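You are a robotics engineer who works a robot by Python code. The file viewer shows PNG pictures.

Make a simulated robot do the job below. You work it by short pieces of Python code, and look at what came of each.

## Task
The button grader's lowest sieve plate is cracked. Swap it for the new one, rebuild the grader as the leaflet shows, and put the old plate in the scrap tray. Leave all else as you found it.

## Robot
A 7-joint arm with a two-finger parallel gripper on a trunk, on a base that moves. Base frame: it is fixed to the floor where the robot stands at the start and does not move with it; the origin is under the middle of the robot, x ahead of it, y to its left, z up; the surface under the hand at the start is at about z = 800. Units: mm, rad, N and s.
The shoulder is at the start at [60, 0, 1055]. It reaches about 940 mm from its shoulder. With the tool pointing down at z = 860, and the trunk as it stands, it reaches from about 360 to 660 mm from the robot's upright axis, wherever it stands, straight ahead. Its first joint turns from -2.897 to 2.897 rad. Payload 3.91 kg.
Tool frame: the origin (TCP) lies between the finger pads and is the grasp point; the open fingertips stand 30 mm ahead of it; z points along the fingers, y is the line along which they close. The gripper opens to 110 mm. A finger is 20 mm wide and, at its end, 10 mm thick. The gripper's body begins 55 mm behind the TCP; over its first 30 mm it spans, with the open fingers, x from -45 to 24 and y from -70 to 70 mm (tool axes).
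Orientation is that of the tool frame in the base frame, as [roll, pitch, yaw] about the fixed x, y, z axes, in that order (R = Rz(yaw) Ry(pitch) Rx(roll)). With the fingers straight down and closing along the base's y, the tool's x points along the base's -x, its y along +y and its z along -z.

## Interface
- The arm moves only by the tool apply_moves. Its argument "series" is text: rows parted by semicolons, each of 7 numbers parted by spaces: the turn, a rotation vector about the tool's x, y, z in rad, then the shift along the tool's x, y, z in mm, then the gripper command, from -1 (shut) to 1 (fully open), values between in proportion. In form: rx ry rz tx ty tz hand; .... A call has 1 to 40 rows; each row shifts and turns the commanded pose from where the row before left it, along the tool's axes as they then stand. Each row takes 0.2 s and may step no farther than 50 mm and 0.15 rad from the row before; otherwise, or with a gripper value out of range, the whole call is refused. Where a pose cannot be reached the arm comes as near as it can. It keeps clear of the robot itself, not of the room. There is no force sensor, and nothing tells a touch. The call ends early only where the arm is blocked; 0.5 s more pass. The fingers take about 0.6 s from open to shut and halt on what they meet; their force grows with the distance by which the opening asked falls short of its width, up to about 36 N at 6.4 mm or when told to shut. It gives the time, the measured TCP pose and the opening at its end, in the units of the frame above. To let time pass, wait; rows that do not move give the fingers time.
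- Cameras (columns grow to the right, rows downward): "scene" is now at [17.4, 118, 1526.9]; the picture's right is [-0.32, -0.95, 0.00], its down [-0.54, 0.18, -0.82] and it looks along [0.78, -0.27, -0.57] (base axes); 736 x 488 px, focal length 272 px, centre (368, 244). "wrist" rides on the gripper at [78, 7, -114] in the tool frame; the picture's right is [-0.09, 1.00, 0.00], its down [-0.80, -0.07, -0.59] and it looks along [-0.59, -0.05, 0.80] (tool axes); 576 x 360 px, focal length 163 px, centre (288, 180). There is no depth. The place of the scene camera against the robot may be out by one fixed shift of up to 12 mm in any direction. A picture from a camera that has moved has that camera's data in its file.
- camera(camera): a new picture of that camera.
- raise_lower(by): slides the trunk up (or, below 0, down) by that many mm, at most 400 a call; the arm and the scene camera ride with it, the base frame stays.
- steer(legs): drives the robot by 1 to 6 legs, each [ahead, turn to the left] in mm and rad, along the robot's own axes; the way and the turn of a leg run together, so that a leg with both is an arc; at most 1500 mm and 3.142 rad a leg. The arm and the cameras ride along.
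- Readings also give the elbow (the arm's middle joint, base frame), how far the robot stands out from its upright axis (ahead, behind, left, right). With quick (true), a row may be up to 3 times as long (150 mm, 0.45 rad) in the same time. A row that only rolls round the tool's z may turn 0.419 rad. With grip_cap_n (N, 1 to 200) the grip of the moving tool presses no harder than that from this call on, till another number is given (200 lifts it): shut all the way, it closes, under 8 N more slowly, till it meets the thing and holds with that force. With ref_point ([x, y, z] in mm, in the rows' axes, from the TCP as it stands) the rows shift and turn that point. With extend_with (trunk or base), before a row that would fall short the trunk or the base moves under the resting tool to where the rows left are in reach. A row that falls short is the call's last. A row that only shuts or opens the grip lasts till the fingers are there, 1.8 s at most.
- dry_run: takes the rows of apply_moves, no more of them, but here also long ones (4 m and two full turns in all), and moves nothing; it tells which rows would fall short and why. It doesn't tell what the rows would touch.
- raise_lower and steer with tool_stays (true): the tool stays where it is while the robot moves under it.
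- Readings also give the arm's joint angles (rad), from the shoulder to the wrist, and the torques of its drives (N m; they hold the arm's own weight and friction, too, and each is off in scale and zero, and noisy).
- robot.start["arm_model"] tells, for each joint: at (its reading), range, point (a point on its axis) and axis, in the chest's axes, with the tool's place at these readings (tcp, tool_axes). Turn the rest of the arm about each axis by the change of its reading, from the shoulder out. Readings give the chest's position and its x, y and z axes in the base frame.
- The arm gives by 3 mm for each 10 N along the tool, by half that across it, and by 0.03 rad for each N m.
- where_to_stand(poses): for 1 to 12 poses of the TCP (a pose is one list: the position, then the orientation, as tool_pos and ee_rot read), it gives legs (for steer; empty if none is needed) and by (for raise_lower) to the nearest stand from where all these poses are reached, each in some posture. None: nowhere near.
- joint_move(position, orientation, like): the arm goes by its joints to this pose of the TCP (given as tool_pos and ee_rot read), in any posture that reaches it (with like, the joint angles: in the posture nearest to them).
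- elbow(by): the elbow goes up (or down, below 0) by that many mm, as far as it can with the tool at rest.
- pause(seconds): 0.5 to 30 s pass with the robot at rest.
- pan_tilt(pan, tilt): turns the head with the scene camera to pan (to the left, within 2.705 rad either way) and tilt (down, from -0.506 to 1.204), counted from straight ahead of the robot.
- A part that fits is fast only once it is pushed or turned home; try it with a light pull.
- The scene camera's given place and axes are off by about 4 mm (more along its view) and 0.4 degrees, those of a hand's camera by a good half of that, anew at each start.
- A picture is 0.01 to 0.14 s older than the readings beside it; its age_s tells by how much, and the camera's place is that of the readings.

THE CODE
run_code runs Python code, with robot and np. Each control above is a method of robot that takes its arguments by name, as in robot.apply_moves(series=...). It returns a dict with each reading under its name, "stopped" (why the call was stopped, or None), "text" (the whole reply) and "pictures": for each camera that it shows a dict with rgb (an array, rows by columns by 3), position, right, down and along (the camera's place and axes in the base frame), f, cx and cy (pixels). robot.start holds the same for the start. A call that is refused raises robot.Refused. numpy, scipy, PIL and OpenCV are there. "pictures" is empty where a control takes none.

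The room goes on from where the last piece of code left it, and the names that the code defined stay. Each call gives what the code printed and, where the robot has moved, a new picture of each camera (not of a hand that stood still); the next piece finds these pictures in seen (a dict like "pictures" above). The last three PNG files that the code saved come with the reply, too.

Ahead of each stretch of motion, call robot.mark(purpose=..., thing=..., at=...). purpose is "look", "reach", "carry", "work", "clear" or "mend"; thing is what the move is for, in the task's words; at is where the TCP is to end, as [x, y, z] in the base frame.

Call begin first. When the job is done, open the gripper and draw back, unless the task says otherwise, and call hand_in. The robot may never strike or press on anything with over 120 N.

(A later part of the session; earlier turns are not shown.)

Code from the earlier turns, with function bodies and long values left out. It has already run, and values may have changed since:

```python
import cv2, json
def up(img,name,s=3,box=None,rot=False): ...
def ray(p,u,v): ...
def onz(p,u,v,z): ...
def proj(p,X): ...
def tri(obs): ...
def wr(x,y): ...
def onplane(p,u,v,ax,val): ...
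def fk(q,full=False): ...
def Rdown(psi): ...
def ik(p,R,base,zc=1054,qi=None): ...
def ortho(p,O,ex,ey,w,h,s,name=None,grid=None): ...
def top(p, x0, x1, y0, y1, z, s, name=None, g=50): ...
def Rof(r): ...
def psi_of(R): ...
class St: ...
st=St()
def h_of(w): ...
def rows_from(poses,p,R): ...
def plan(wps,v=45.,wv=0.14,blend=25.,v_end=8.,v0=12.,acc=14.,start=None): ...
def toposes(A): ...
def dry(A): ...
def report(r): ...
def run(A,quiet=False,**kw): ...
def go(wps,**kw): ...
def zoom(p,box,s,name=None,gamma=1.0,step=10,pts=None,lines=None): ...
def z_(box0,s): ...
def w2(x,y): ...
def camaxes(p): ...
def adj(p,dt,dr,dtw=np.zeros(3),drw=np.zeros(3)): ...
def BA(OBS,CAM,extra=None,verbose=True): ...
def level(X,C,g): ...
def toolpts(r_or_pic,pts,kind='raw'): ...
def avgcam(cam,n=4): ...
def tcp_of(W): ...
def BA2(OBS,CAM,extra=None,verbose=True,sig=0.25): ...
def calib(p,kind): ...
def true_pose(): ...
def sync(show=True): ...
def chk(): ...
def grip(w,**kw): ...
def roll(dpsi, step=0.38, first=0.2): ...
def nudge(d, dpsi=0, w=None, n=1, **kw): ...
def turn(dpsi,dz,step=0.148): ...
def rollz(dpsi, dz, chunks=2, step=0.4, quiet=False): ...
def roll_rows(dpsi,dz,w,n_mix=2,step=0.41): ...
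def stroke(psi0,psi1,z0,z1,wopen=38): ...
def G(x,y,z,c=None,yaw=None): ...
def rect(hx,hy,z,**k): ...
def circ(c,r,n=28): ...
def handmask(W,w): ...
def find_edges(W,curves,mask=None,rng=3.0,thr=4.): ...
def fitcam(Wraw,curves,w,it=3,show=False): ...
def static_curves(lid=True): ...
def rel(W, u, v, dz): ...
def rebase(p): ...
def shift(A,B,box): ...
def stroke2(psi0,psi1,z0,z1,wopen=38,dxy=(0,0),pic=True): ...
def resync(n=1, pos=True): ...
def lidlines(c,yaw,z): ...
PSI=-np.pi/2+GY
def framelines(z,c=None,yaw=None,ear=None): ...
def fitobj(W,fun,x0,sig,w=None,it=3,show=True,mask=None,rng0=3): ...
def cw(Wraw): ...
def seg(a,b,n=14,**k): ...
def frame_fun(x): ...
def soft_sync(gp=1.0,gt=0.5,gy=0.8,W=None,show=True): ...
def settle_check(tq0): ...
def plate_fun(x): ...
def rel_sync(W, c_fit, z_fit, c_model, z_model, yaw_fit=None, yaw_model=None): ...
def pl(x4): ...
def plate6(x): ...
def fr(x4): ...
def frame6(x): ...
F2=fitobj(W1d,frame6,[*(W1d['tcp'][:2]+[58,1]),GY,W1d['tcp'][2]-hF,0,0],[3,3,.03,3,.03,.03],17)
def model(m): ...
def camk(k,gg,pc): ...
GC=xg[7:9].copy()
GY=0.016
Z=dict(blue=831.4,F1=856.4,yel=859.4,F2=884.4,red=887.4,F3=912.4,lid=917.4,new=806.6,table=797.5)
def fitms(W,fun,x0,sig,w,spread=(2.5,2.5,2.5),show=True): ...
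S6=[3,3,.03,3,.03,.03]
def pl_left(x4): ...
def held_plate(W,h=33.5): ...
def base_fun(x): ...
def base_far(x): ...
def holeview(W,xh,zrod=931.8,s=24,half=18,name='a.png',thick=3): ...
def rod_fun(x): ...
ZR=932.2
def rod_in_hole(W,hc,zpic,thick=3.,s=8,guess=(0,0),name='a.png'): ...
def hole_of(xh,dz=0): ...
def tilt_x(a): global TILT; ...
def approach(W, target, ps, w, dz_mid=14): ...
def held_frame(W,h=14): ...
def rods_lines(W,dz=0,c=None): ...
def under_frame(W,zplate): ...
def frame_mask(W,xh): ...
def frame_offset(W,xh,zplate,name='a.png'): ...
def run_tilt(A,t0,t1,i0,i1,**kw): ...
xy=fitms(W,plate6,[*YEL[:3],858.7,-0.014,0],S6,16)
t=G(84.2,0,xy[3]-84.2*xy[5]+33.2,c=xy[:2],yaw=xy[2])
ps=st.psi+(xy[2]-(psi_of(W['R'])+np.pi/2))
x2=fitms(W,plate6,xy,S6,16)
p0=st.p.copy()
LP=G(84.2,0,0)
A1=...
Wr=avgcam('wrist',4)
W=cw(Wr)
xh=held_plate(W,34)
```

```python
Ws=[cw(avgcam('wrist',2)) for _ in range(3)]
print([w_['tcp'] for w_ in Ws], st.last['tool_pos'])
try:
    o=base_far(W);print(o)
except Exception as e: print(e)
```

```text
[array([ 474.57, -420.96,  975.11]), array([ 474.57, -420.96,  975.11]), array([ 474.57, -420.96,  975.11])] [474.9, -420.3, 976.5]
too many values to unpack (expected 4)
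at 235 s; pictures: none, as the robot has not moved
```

```python
def plate_mask(W,xh):
    m=handmask(W,4);k=dict(c=xh[:2],yaw=xh[2]);z=xh[3]
    def box(x0,x1,y0,y1,z0,z1):
        P=np.array([G(a,b,c,**k) for a in(x0-1.,x1+1.) for b in(y0-1.,y1+1.) for c in(z0,z1)])
        cv2.fillConvexPoly(m,cv2.convexHull(proj(W,P).astype(np.int32)),1)
    box(-62,62,-92,92,z-3,z);box(-87,87,-18,18,z-3,z)
    return cv2.dilate(m,np.ones((3,3),np.uint8))
def far_stack(zpl,zfr):
    def fun(x):
        cx,cy,yaw,dz,px,py,fx,fy=x;k=dict(c=(cx,cy),yaw=yaw);kp=dict(c=(cx+px,cy+py),yaw=yaw);kf=dict(c=(cx+fx,cy+fy),yaw=yaw)
        zb=803.5+dz;zp=zpl+dz;zf=zfr+dz
        return [seg((75,98,zb),(75,20,zb),24,**k),seg((40,100,zb),(74,100,zb),12,**k),
                seg((40,92,zp),(61,92,zp),10,**kp),seg((62,91,zp),(62,64,zp),10,**kp),seg((63,18,zp),(81,18,zp),8,**kp),seg((86.2,17,zp+14.4),(86.2,-17,zp+14.4),10,**kp),
                seg((62,60,zf),(62,-20,zf),16,**kf),seg((54,52,zf),(54,-20,zf),14,**kf),seg((40,54,zf),(53,54,zf),6,**kf),seg((40,62,zf),(61,62,zf),8,**kf)]
    return fun
def plate_offset(W,xh,zpl,zfr,name='a.png'):
    fn=far_stack(zpl,zfr)
    x=fitobj(W,fn,[*GC,GY,0,0,0.7,0,0.7],[2,2,.003,1.2,.6,.6,.6,.6],mask=plate_mask(W,xh),it=4,rng0=2.5)
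    d=x[:2]-xh[:2];gap=xh[3]-3-(ZR+x[3]);print('stack-plate',d,'dyaw %.4f'%(x[2]-xh[2]),'gap %.1f'%gap)
    _=zoom(W,(150,30,330,180),9,name,0.8,lines=fn(x)+circ(G(0,78,ZR+x[3],c=x[:2],yaw=x[2]),3))
    return d,x[2]-xh[2],gap,x
d,dy,gap,xs=plate_offset(W,xh,Z['blue'],Z['F1'])
```

```text
fit [392.0622, -423.7683, 0.0163, 0.1468, -0.5221, 0.7668, -0.092, 1.4247] n 103 med 0.13
stack-plate [ 1.38 -2.43] dyaw 0.0024 gap 5.0
at 235 s; pictures: a.png
```

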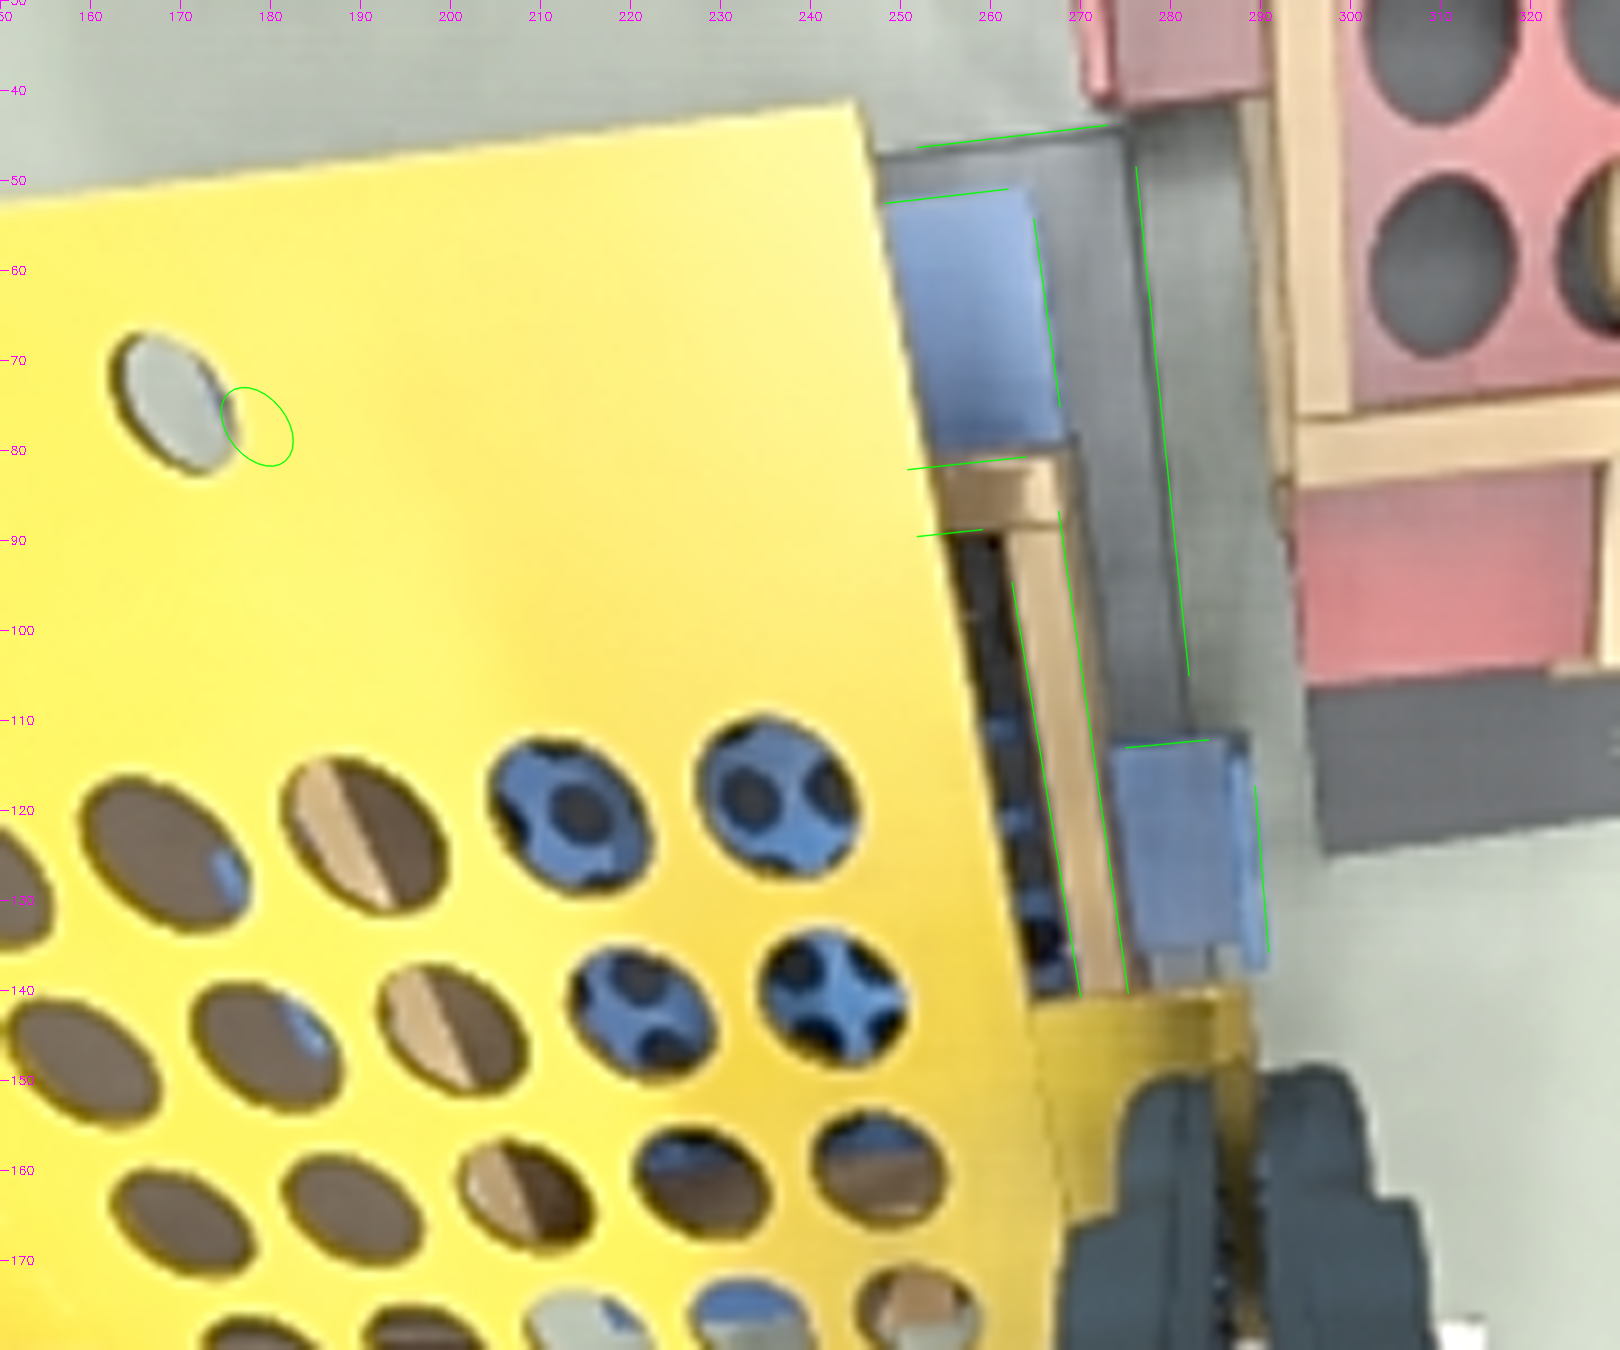

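```python
r=nudge([1.3,-1.8,-2.3],dpsi=0.0015,n=1)
Wr=avgcam('wrist',4);W=cw(Wr);xh=held_plate(W,34.5)
d,dy,gap,xs=plate_offset(W,xh,Z['blue'],Z['F1'],'b.png')
o=rod_in_hole(W,hole_of(xh),ZR+xs[3])
```

```text
t=235.4 cmd [ 477.82 -422.93  977.7 ] psi -1.553 | err [ 0.18  0.93 -3.  ] rot(mrad) [-3. -1. -2.] w 3.4 stopped None
   q [-0.73, 0.419, -0.115, 1.897, 0.063, 0.827, 1.389] tq [0.29, -19.85, -0.14, -5.98, -0.16, 0.39, 0.05] elbow [197.1, -378.6, 1384.4] chest z 1054.8
fit [392.3053, -421.4139, 0.0127, 938.4174, 0.0088, 0.0008] score 78/106
   tcp [ 476.25 -421.12  973.06] yaw 0.0140 part-tcp [-83.94  -0.29 -34.64]
fit [391.6127, -421.9805, 0.0173, 0.9781, -0.6674, 0.7956, -0.1035, 1.8177] n 100 med 0.11
stack-plate [-0.69 -0.57] dyaw 0.0046 gap 2.2
rod-hole -0.8 0.0
at 235 s; pictures: scene, wrist, b.png, a.png
```

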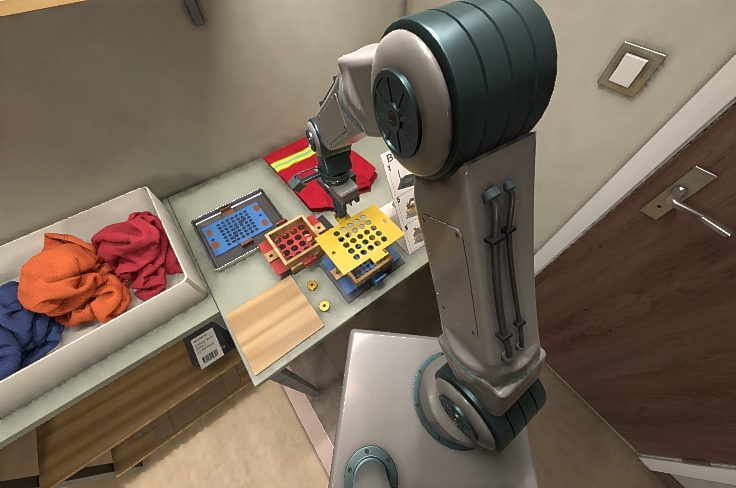

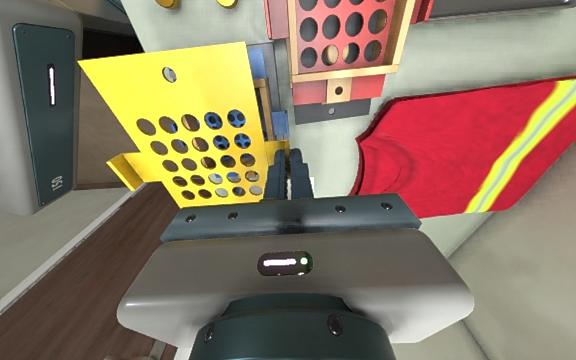

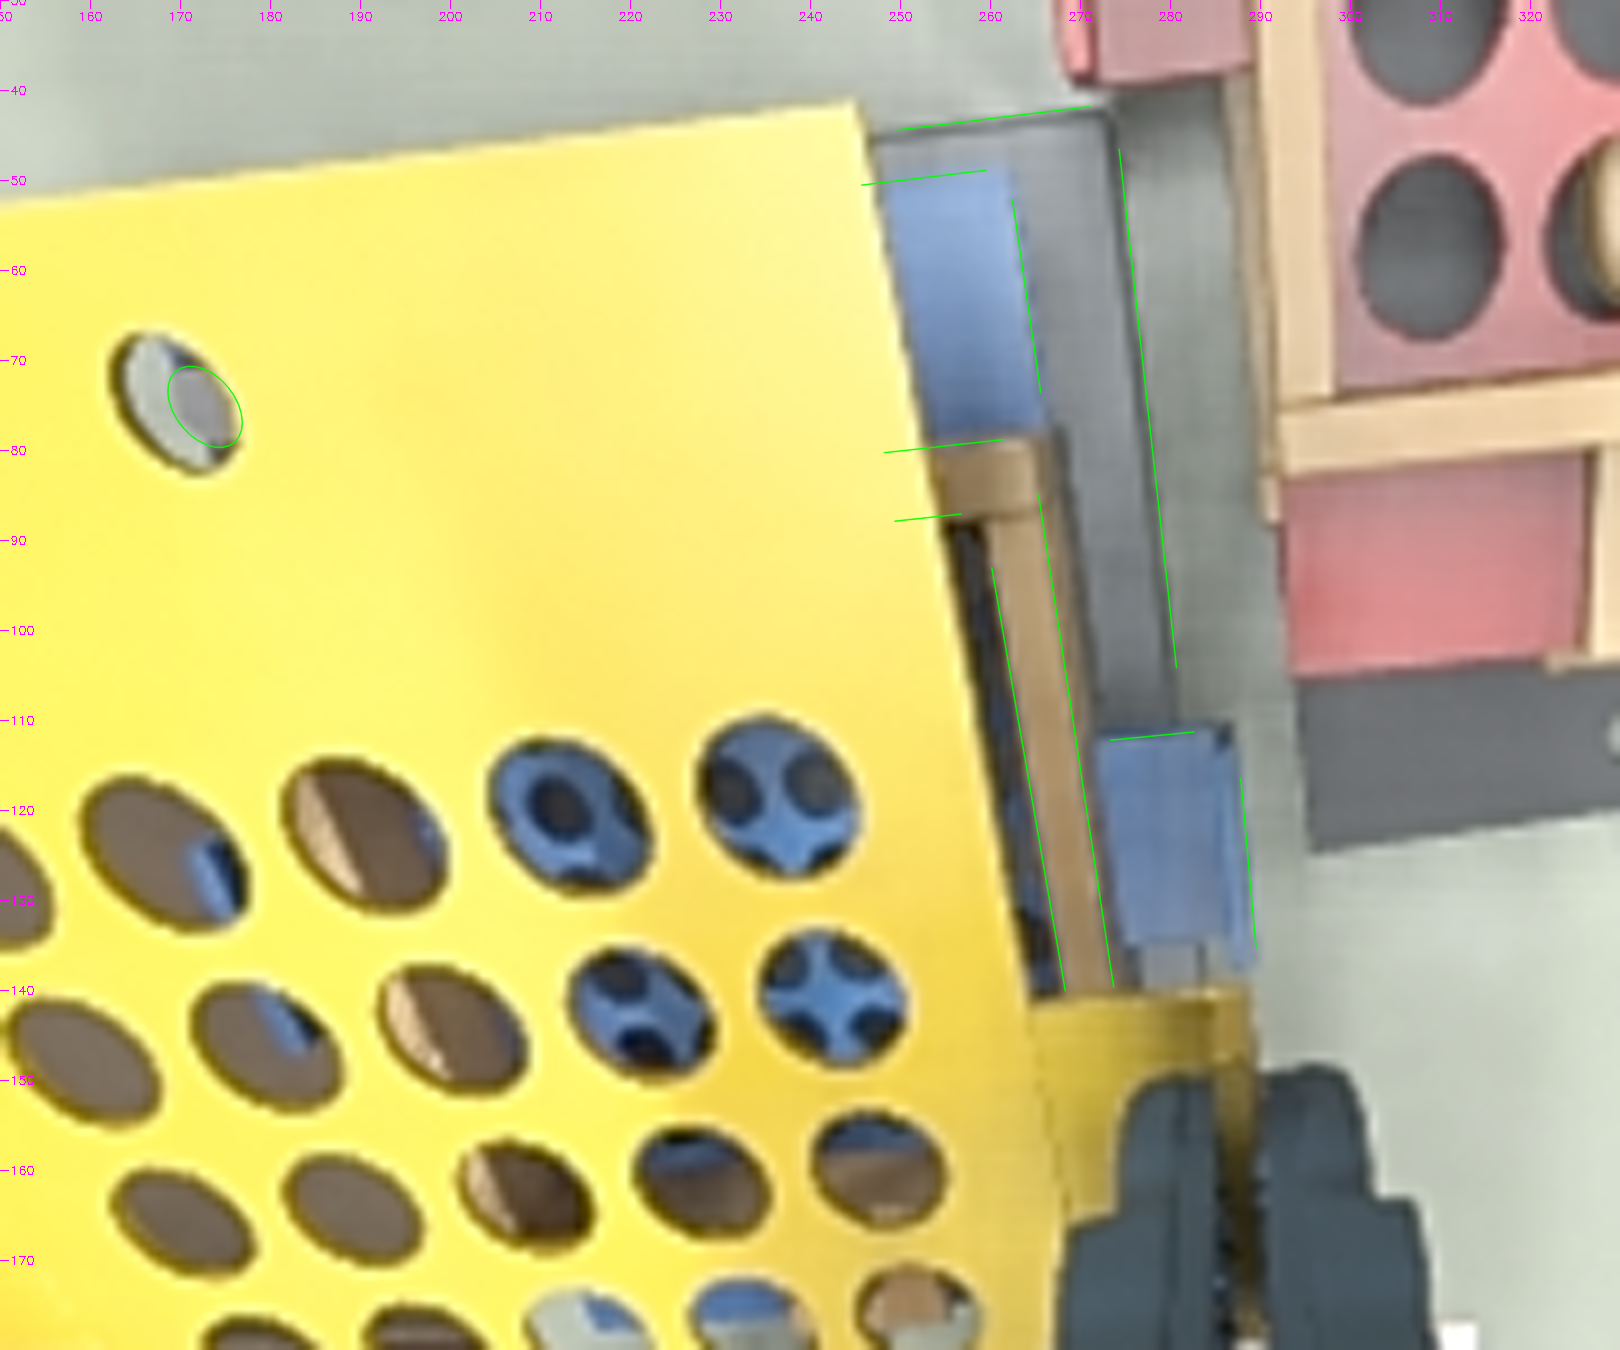

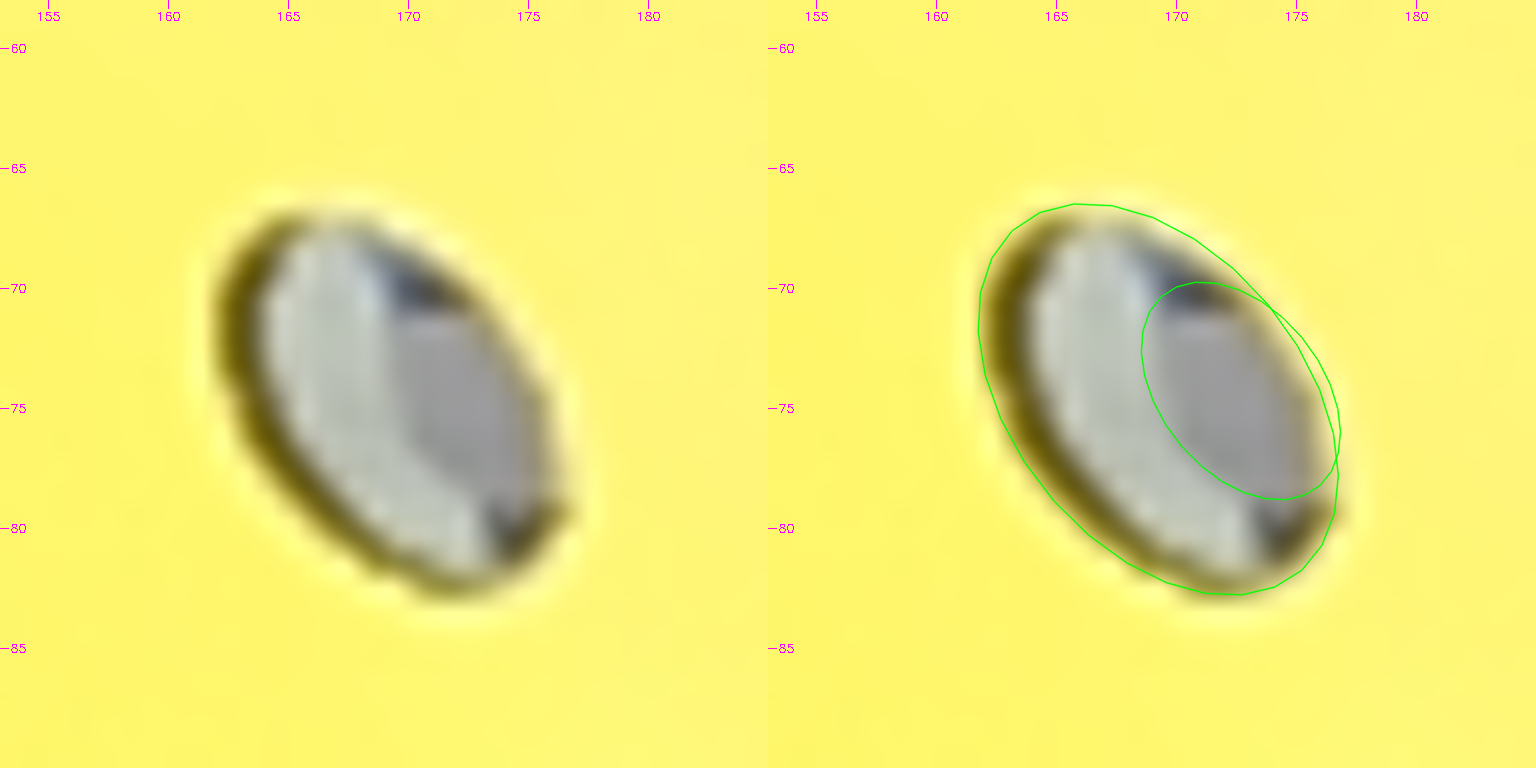

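```python
tq0=st.last['joint torques'][1]
p0=st.p.copy()
A=[np.r_[p0+[-0.2,-0.3,-dz],st.psi+0.001,0] for dz in (1,2.5,4.2,6.2,8.5,11)]
r=run(A);settle_check(tq0)
Wr=avgcam('wrist',3);W=cw(Wr)
xh=held_plate(W,34.5)
_=zoom(W,(50,10,370,215),5,'a.png',0.8)
S=avgcam('scene',3);_=zoom(S,(300,180,420,300),12,'b.png',0.9)
```

```text
t=236.9 cmd [ 477.62 -423.23  966.7 ] psi -1.552 | err [-0.42 -0.07 -3.4 ] rot(mrad) [-1.  1. -3.] w 3.4 stopped None
   q [-0.724, 0.433, -0.113, 1.908, 0.065, 0.805, 1.384] tq [-0.26, -20.42, -0.11, -5.74, -0.12, 0.33, 0.09] elbow [203.6, -379.8, 1384.0] chest z 1054.8
  dz -3.4 tq2 change -0.6
fit [391.6497, -423.7159, 0.0145, 928.386, 0.0089, 0.0032] score 77/106
   tcp [ 475.65 -423.34  963.17] yaw 0.0152 part-tcp [-84.    -0.37 -34.78]
at 237 s; pictures: scene, wrist, a.png, b.png
```

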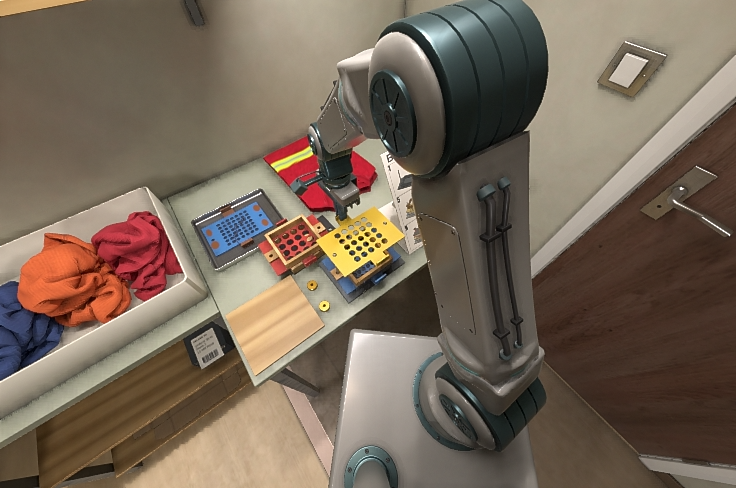

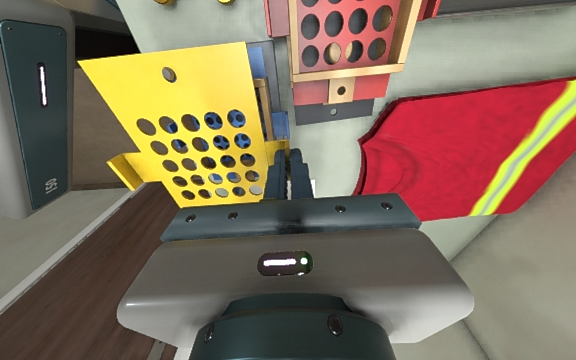

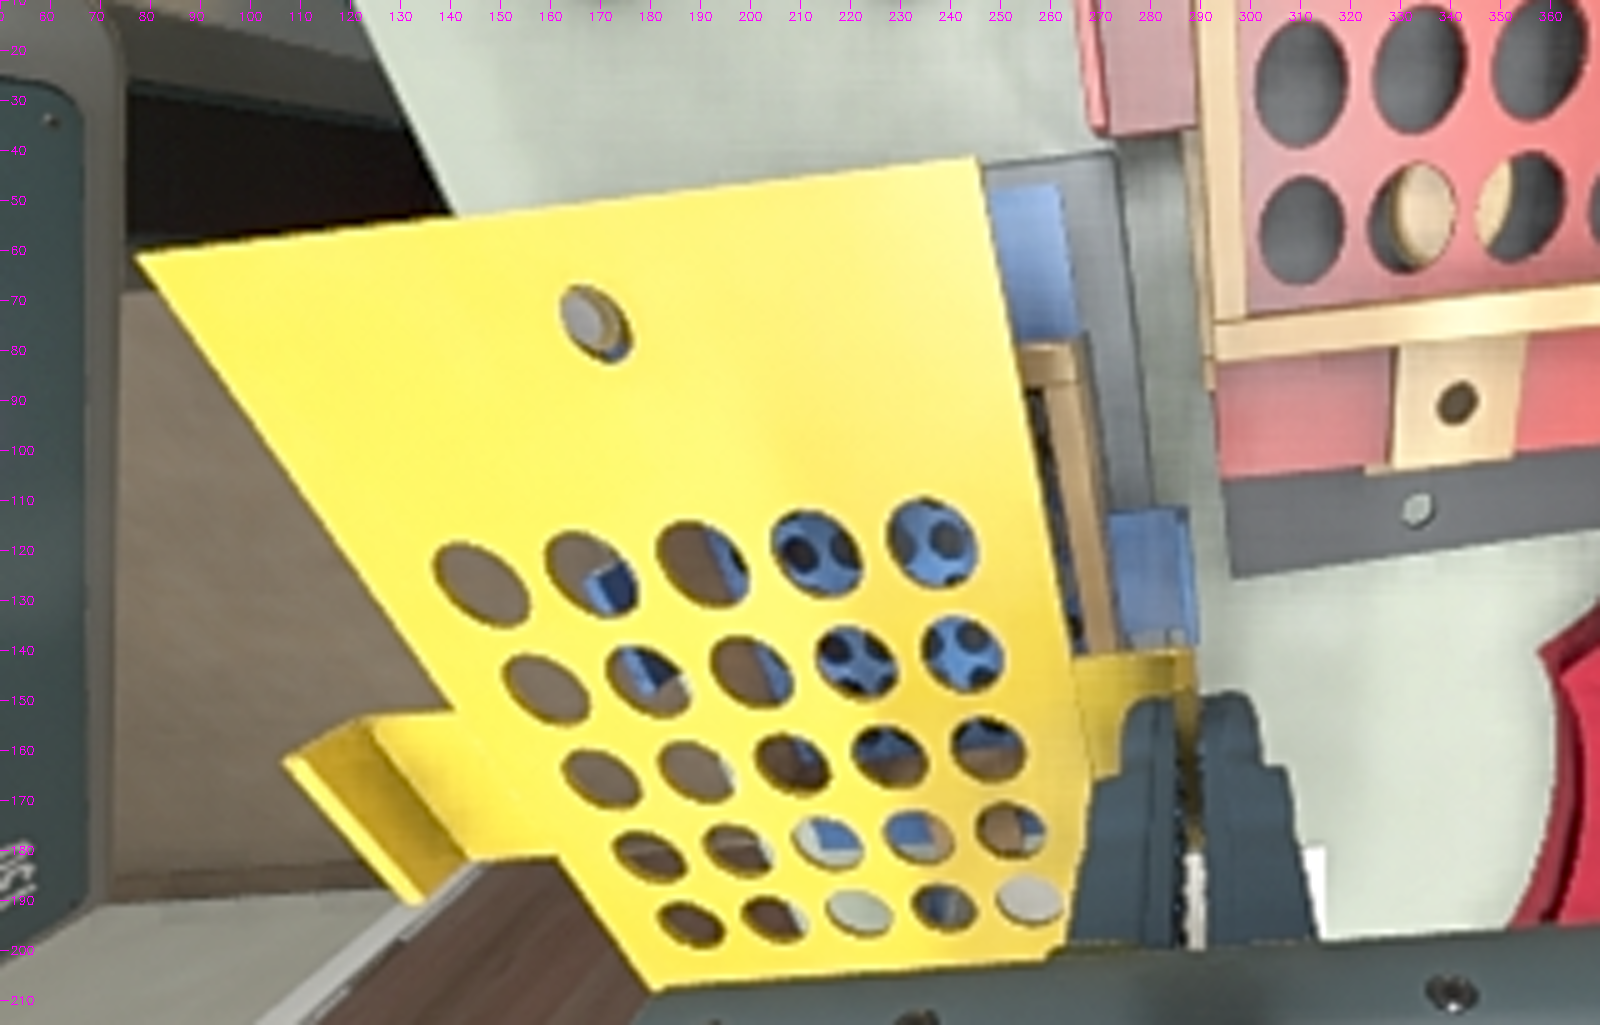

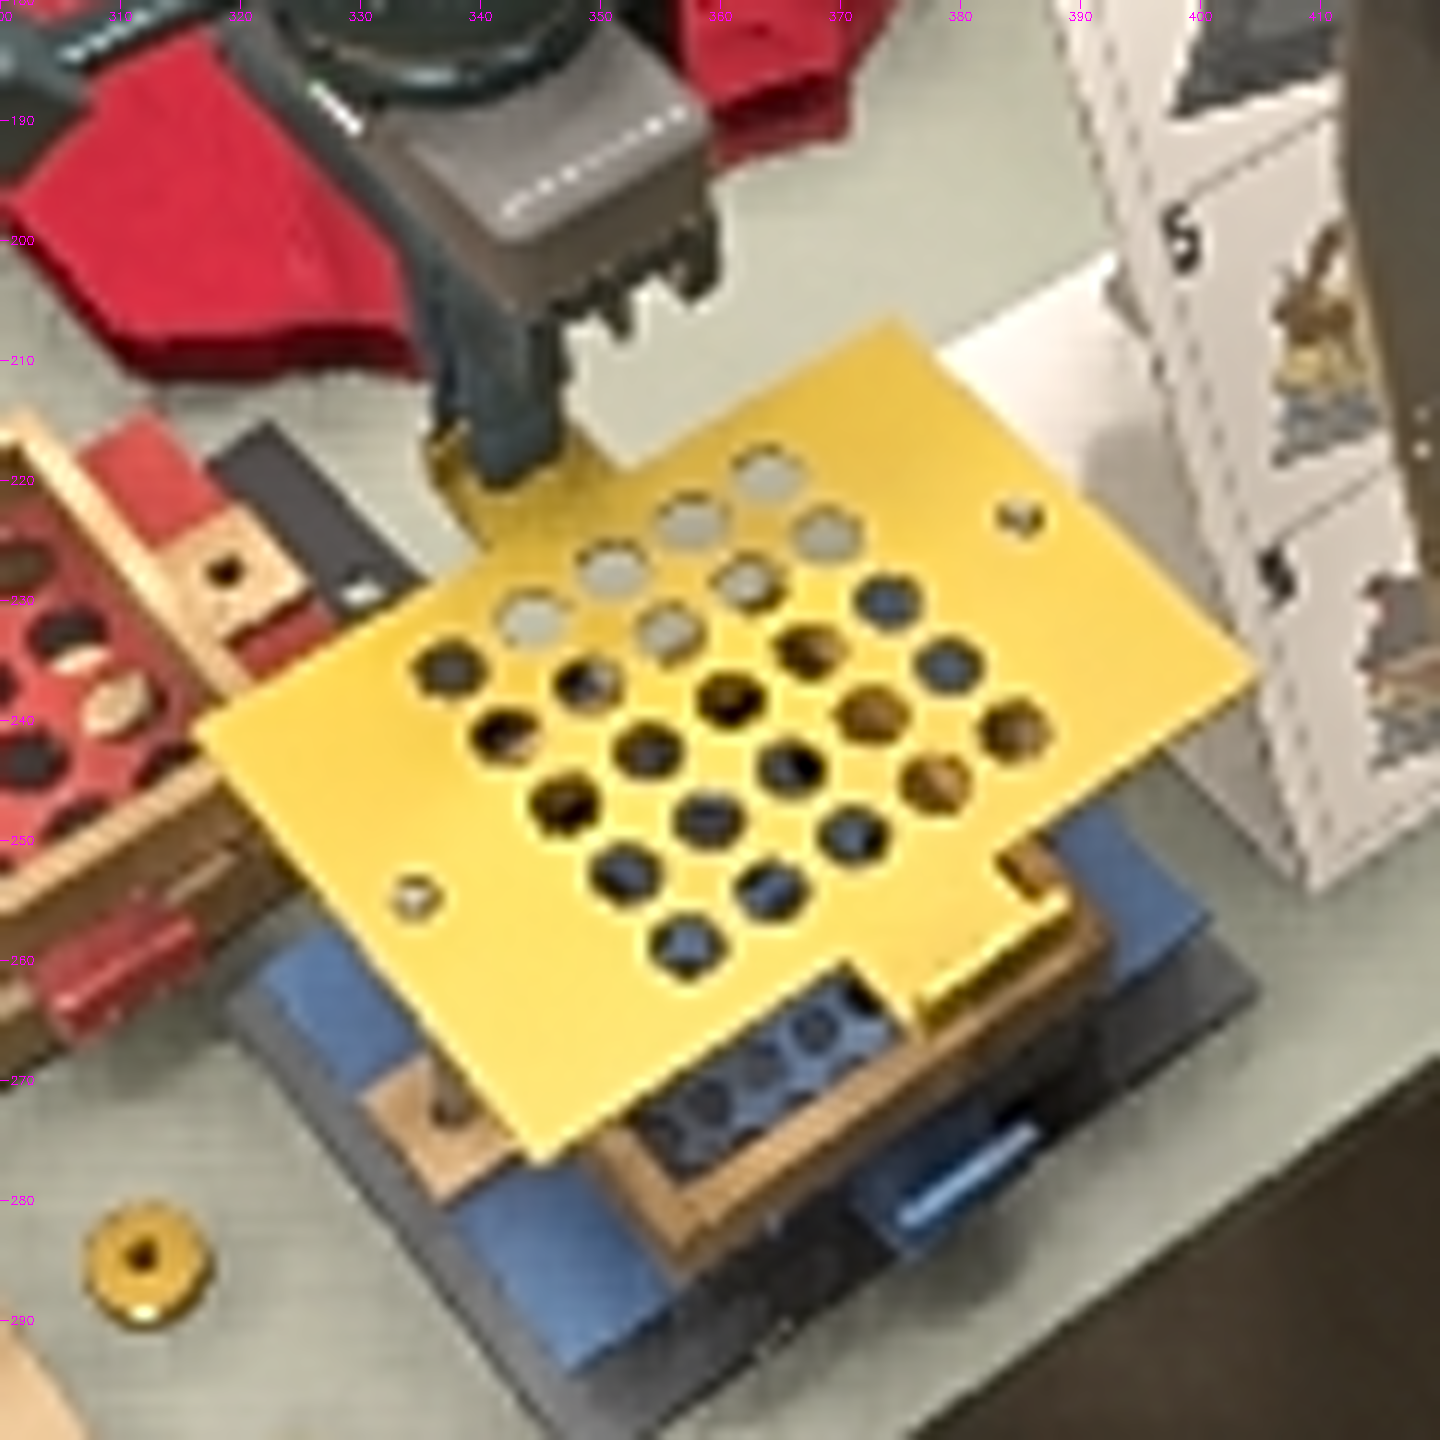

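```python
soft_sync(W=W,gp=0.0,gt=0,gy=0,show=True)
st.p[2]-=3.4
tq0=st.last['joint torques'][1]
p0=st.p.copy()
r=go([(p0[0]+0.3,p0[1]+0.5,859.4+34.7+0.3,st.psi,0)],v=14,v0=6,v_end=3);settle_check(tq0)
Wr=avgcam('wrist',3);W=cw(Wr)
xh=held_plate(W,34.5)
fn=far_stack(Z['blue'],Z['F1'])
_=zoom(W,(50,10,370,215),5,'a.png',0.8,lines=plate6(xh))
```

```text
sync d [-1.19 -0.09 -3.46] [-1.6  0.5 -3.3]
t=238.4 cmd [ 477.92 -422.73  894.4 ] psi -1.552 | err [-0.32 -0.57 -0.1 ] rot(mrad) [-3.  4. -3.] w 3.4 stopped None
   q [-0.716, 0.559, -0.099, 1.941, 0.086, 0.649, 1.37] tq [-0.65, -22.46, 0.01, -5.92, 0.11, -0.8, 0.12] elbow [241.6, -381.0, 1355.9] chest z 1054.8
  dz -0.1 tq2 change -2.0
fit [393.4959, -422.7964, 0.016, 861.8328, 0.0089, 0.0085] score 72/103
   tcp [ 477.74 -422.32  896.08] yaw 0.0156 part-tcp [-84.24  -0.47 -34.25]
at 238 s; pictures: scene, wrist, a.png
```

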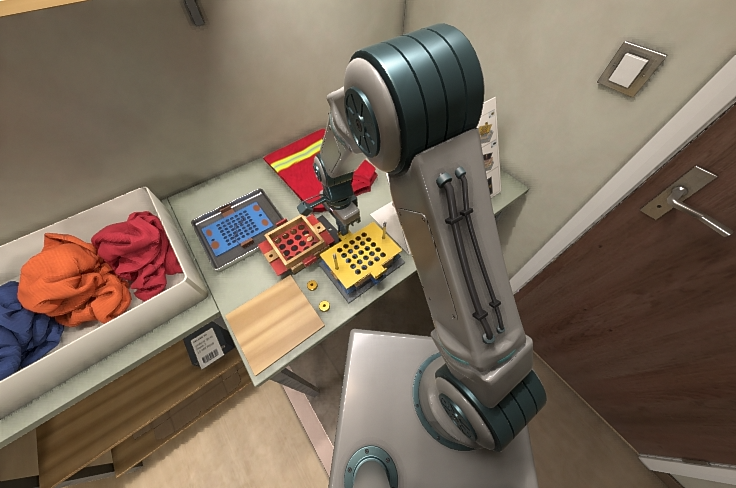

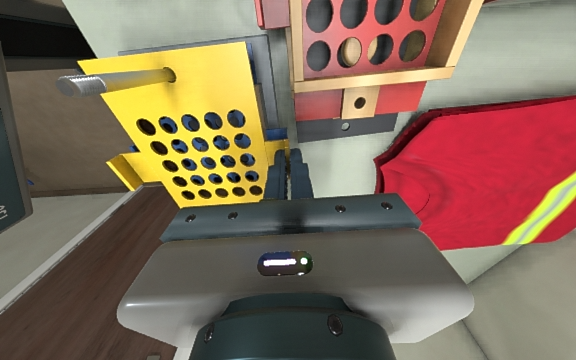

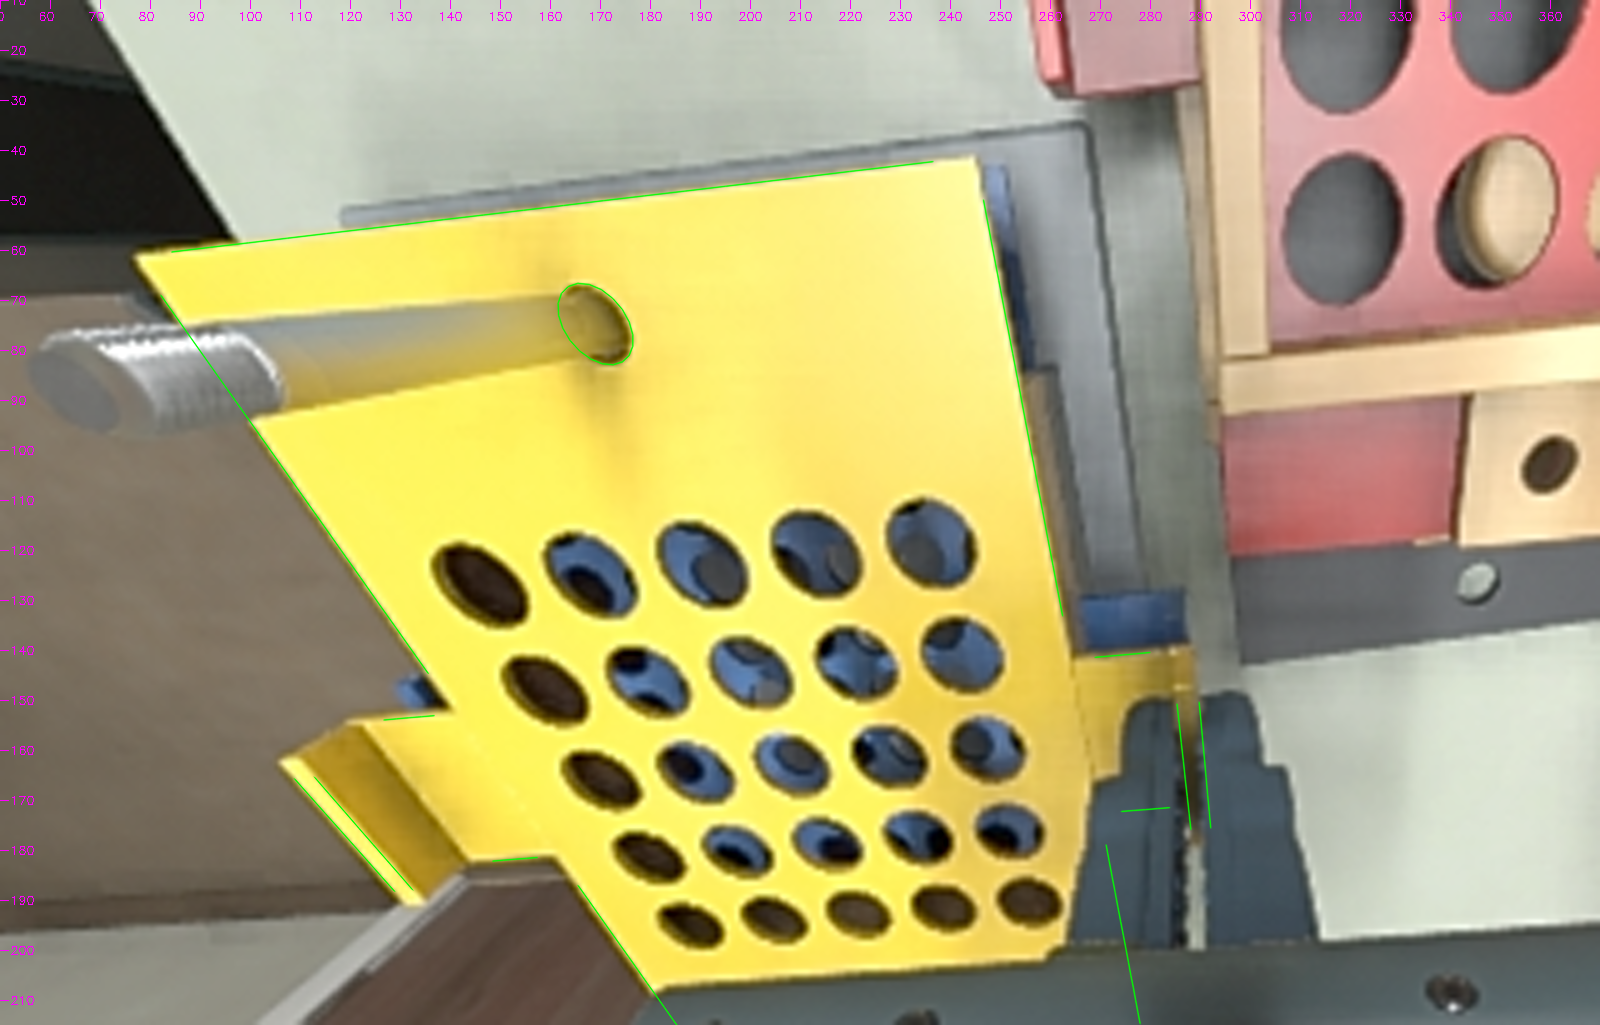

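```python
tq0=st.last['joint torques'][1]
r=nudge([-0.7,0,-1.4],n=1);settle_check(tq0)
robot.mark(purpose='clear',thing='yellow plate',at=[478,-422,915])
grip(16)
Wr=avgcam('wrist',3);W=cw(Wr);xf=fitms(W,plate6,[*GC,GY,Z['yel'],0,0],S6,16);print(W['tcp'])
x2=fitms(W,frame6,[*F2[:3],855,-0.014,0],S6,16)
_=zoom(W,(50,10,500,215),4,'a.png',0.8,lines=plate6(xf)+frame6(x2))
```

```text
t=238.8 cmd [ 477.22 -422.73  893.  ] psi -1.552 | err [-0.22  0.23  1.8 ] rot(mrad) [-2.  2.  1.] w 3.4 stopped None
   q [-0.717, 0.559, -0.099, 1.946, 0.086, 0.641, 1.37] tq [-0.52, -21.3, -0.2, -4.93, -0.06, 0.06, 0.11] elbow [239.9, -382.6, 1358.2] chest z 1054.8
  dz 1.8 tq2 change 1.2
grip -> 16.0 t 239.4 None
fit [393.8228, -423.0329, 0.0158, 858.5892, 0.0012, 0.011] score 85/119
[ 478.32 -422.23  894.06]
fit [549.2963, -304.6238, 0.0217, 842.0691, -0.068, -0.1007] score 53/68
at 239 s; pictures: scene, wrist, a.png
```

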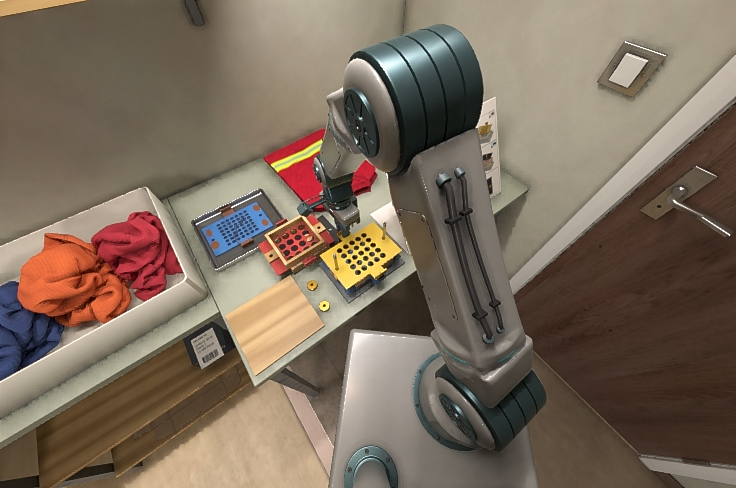

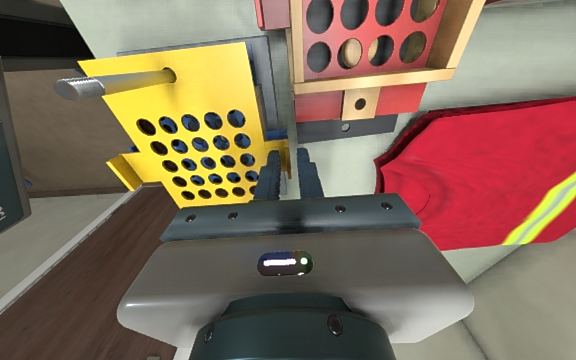

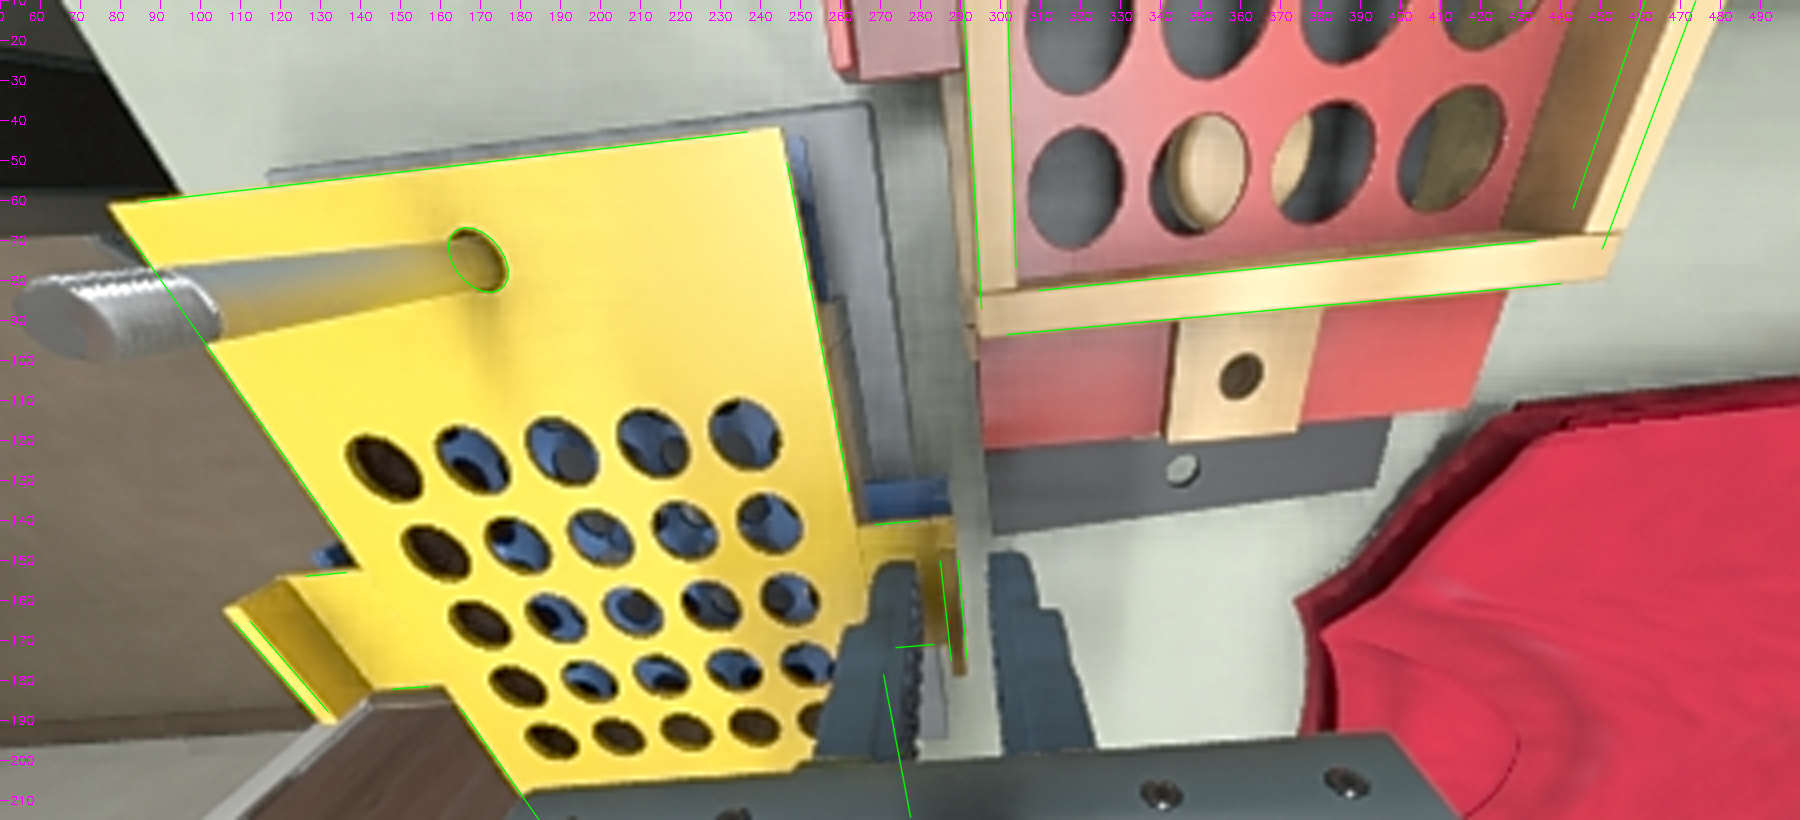

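```python
soft_sync(W=W)
p0=st.p.copy()
FWp=G(-58,0,0,c=F2[:2],yaw=F2[2]);ps=-np.pi/2+F2[2]
A1=plan([(p0[0],p0[1],921,st.psi,16,22),(FWp[0]-2,FWp[1]-22,921,ps,17),(FWp[0],FWp[1],895,ps,17,22)],v=40,blend=[10,18],v_end=6)
print(A1[:,:3].round(0))
robot.mark(purpose='reach',thing='second frame',at=[FWp[0],FWp[1],868])
r=run_tilt(A1,0,-0.014,2,len(A1)-2)
Wr=avgcam('wrist',4);W=cw(Wr)
xy=fitms(W,frame6,[*F2[:3],855,-0.014,0],S6,17);print(W['tcp'],psi_of(W['R'])+np.pi/2)
_=zoom(W,(230,10,500,215),6,'a.png',0.8,lines=frame6(xy))
```

```text
sync d [0.5  0.47 1.38] [-3.3  0.3 -0.5]
[[ 478. -422.  911.]
 [ 480. -401.  921.]
 [ 484. -364.  921.]
 [ 488. -330.  919.]
 [ 490. -312.  904.]
 [ 491. -304.  895.]]
t=241.0 cmd [ 490.68 -304.5   895.  ] psi -1.555 | err [ 1.02 -0.5  -1.2 ] rot(mrad) [-1. -5.  1.] w 16.0 stopped None
   q [-0.965, 0.586, -0.099, 1.892, 0.068, 0.663, 1.637] tq [-0.3, -22.74, 0.06, -4.8, 0.04, 0.09, 0.06] elbow [247.0, -321.3, 1347.7] chest z 1054.8
fit [547.2416, -301.7177, 0.0097, 854.7508, -0.0154, -0.0095] score 148/206
[ 490.78 -303.55  893.16] 0.014229652785277658
at 241 s; pictures: scene, wrist, a.png
```

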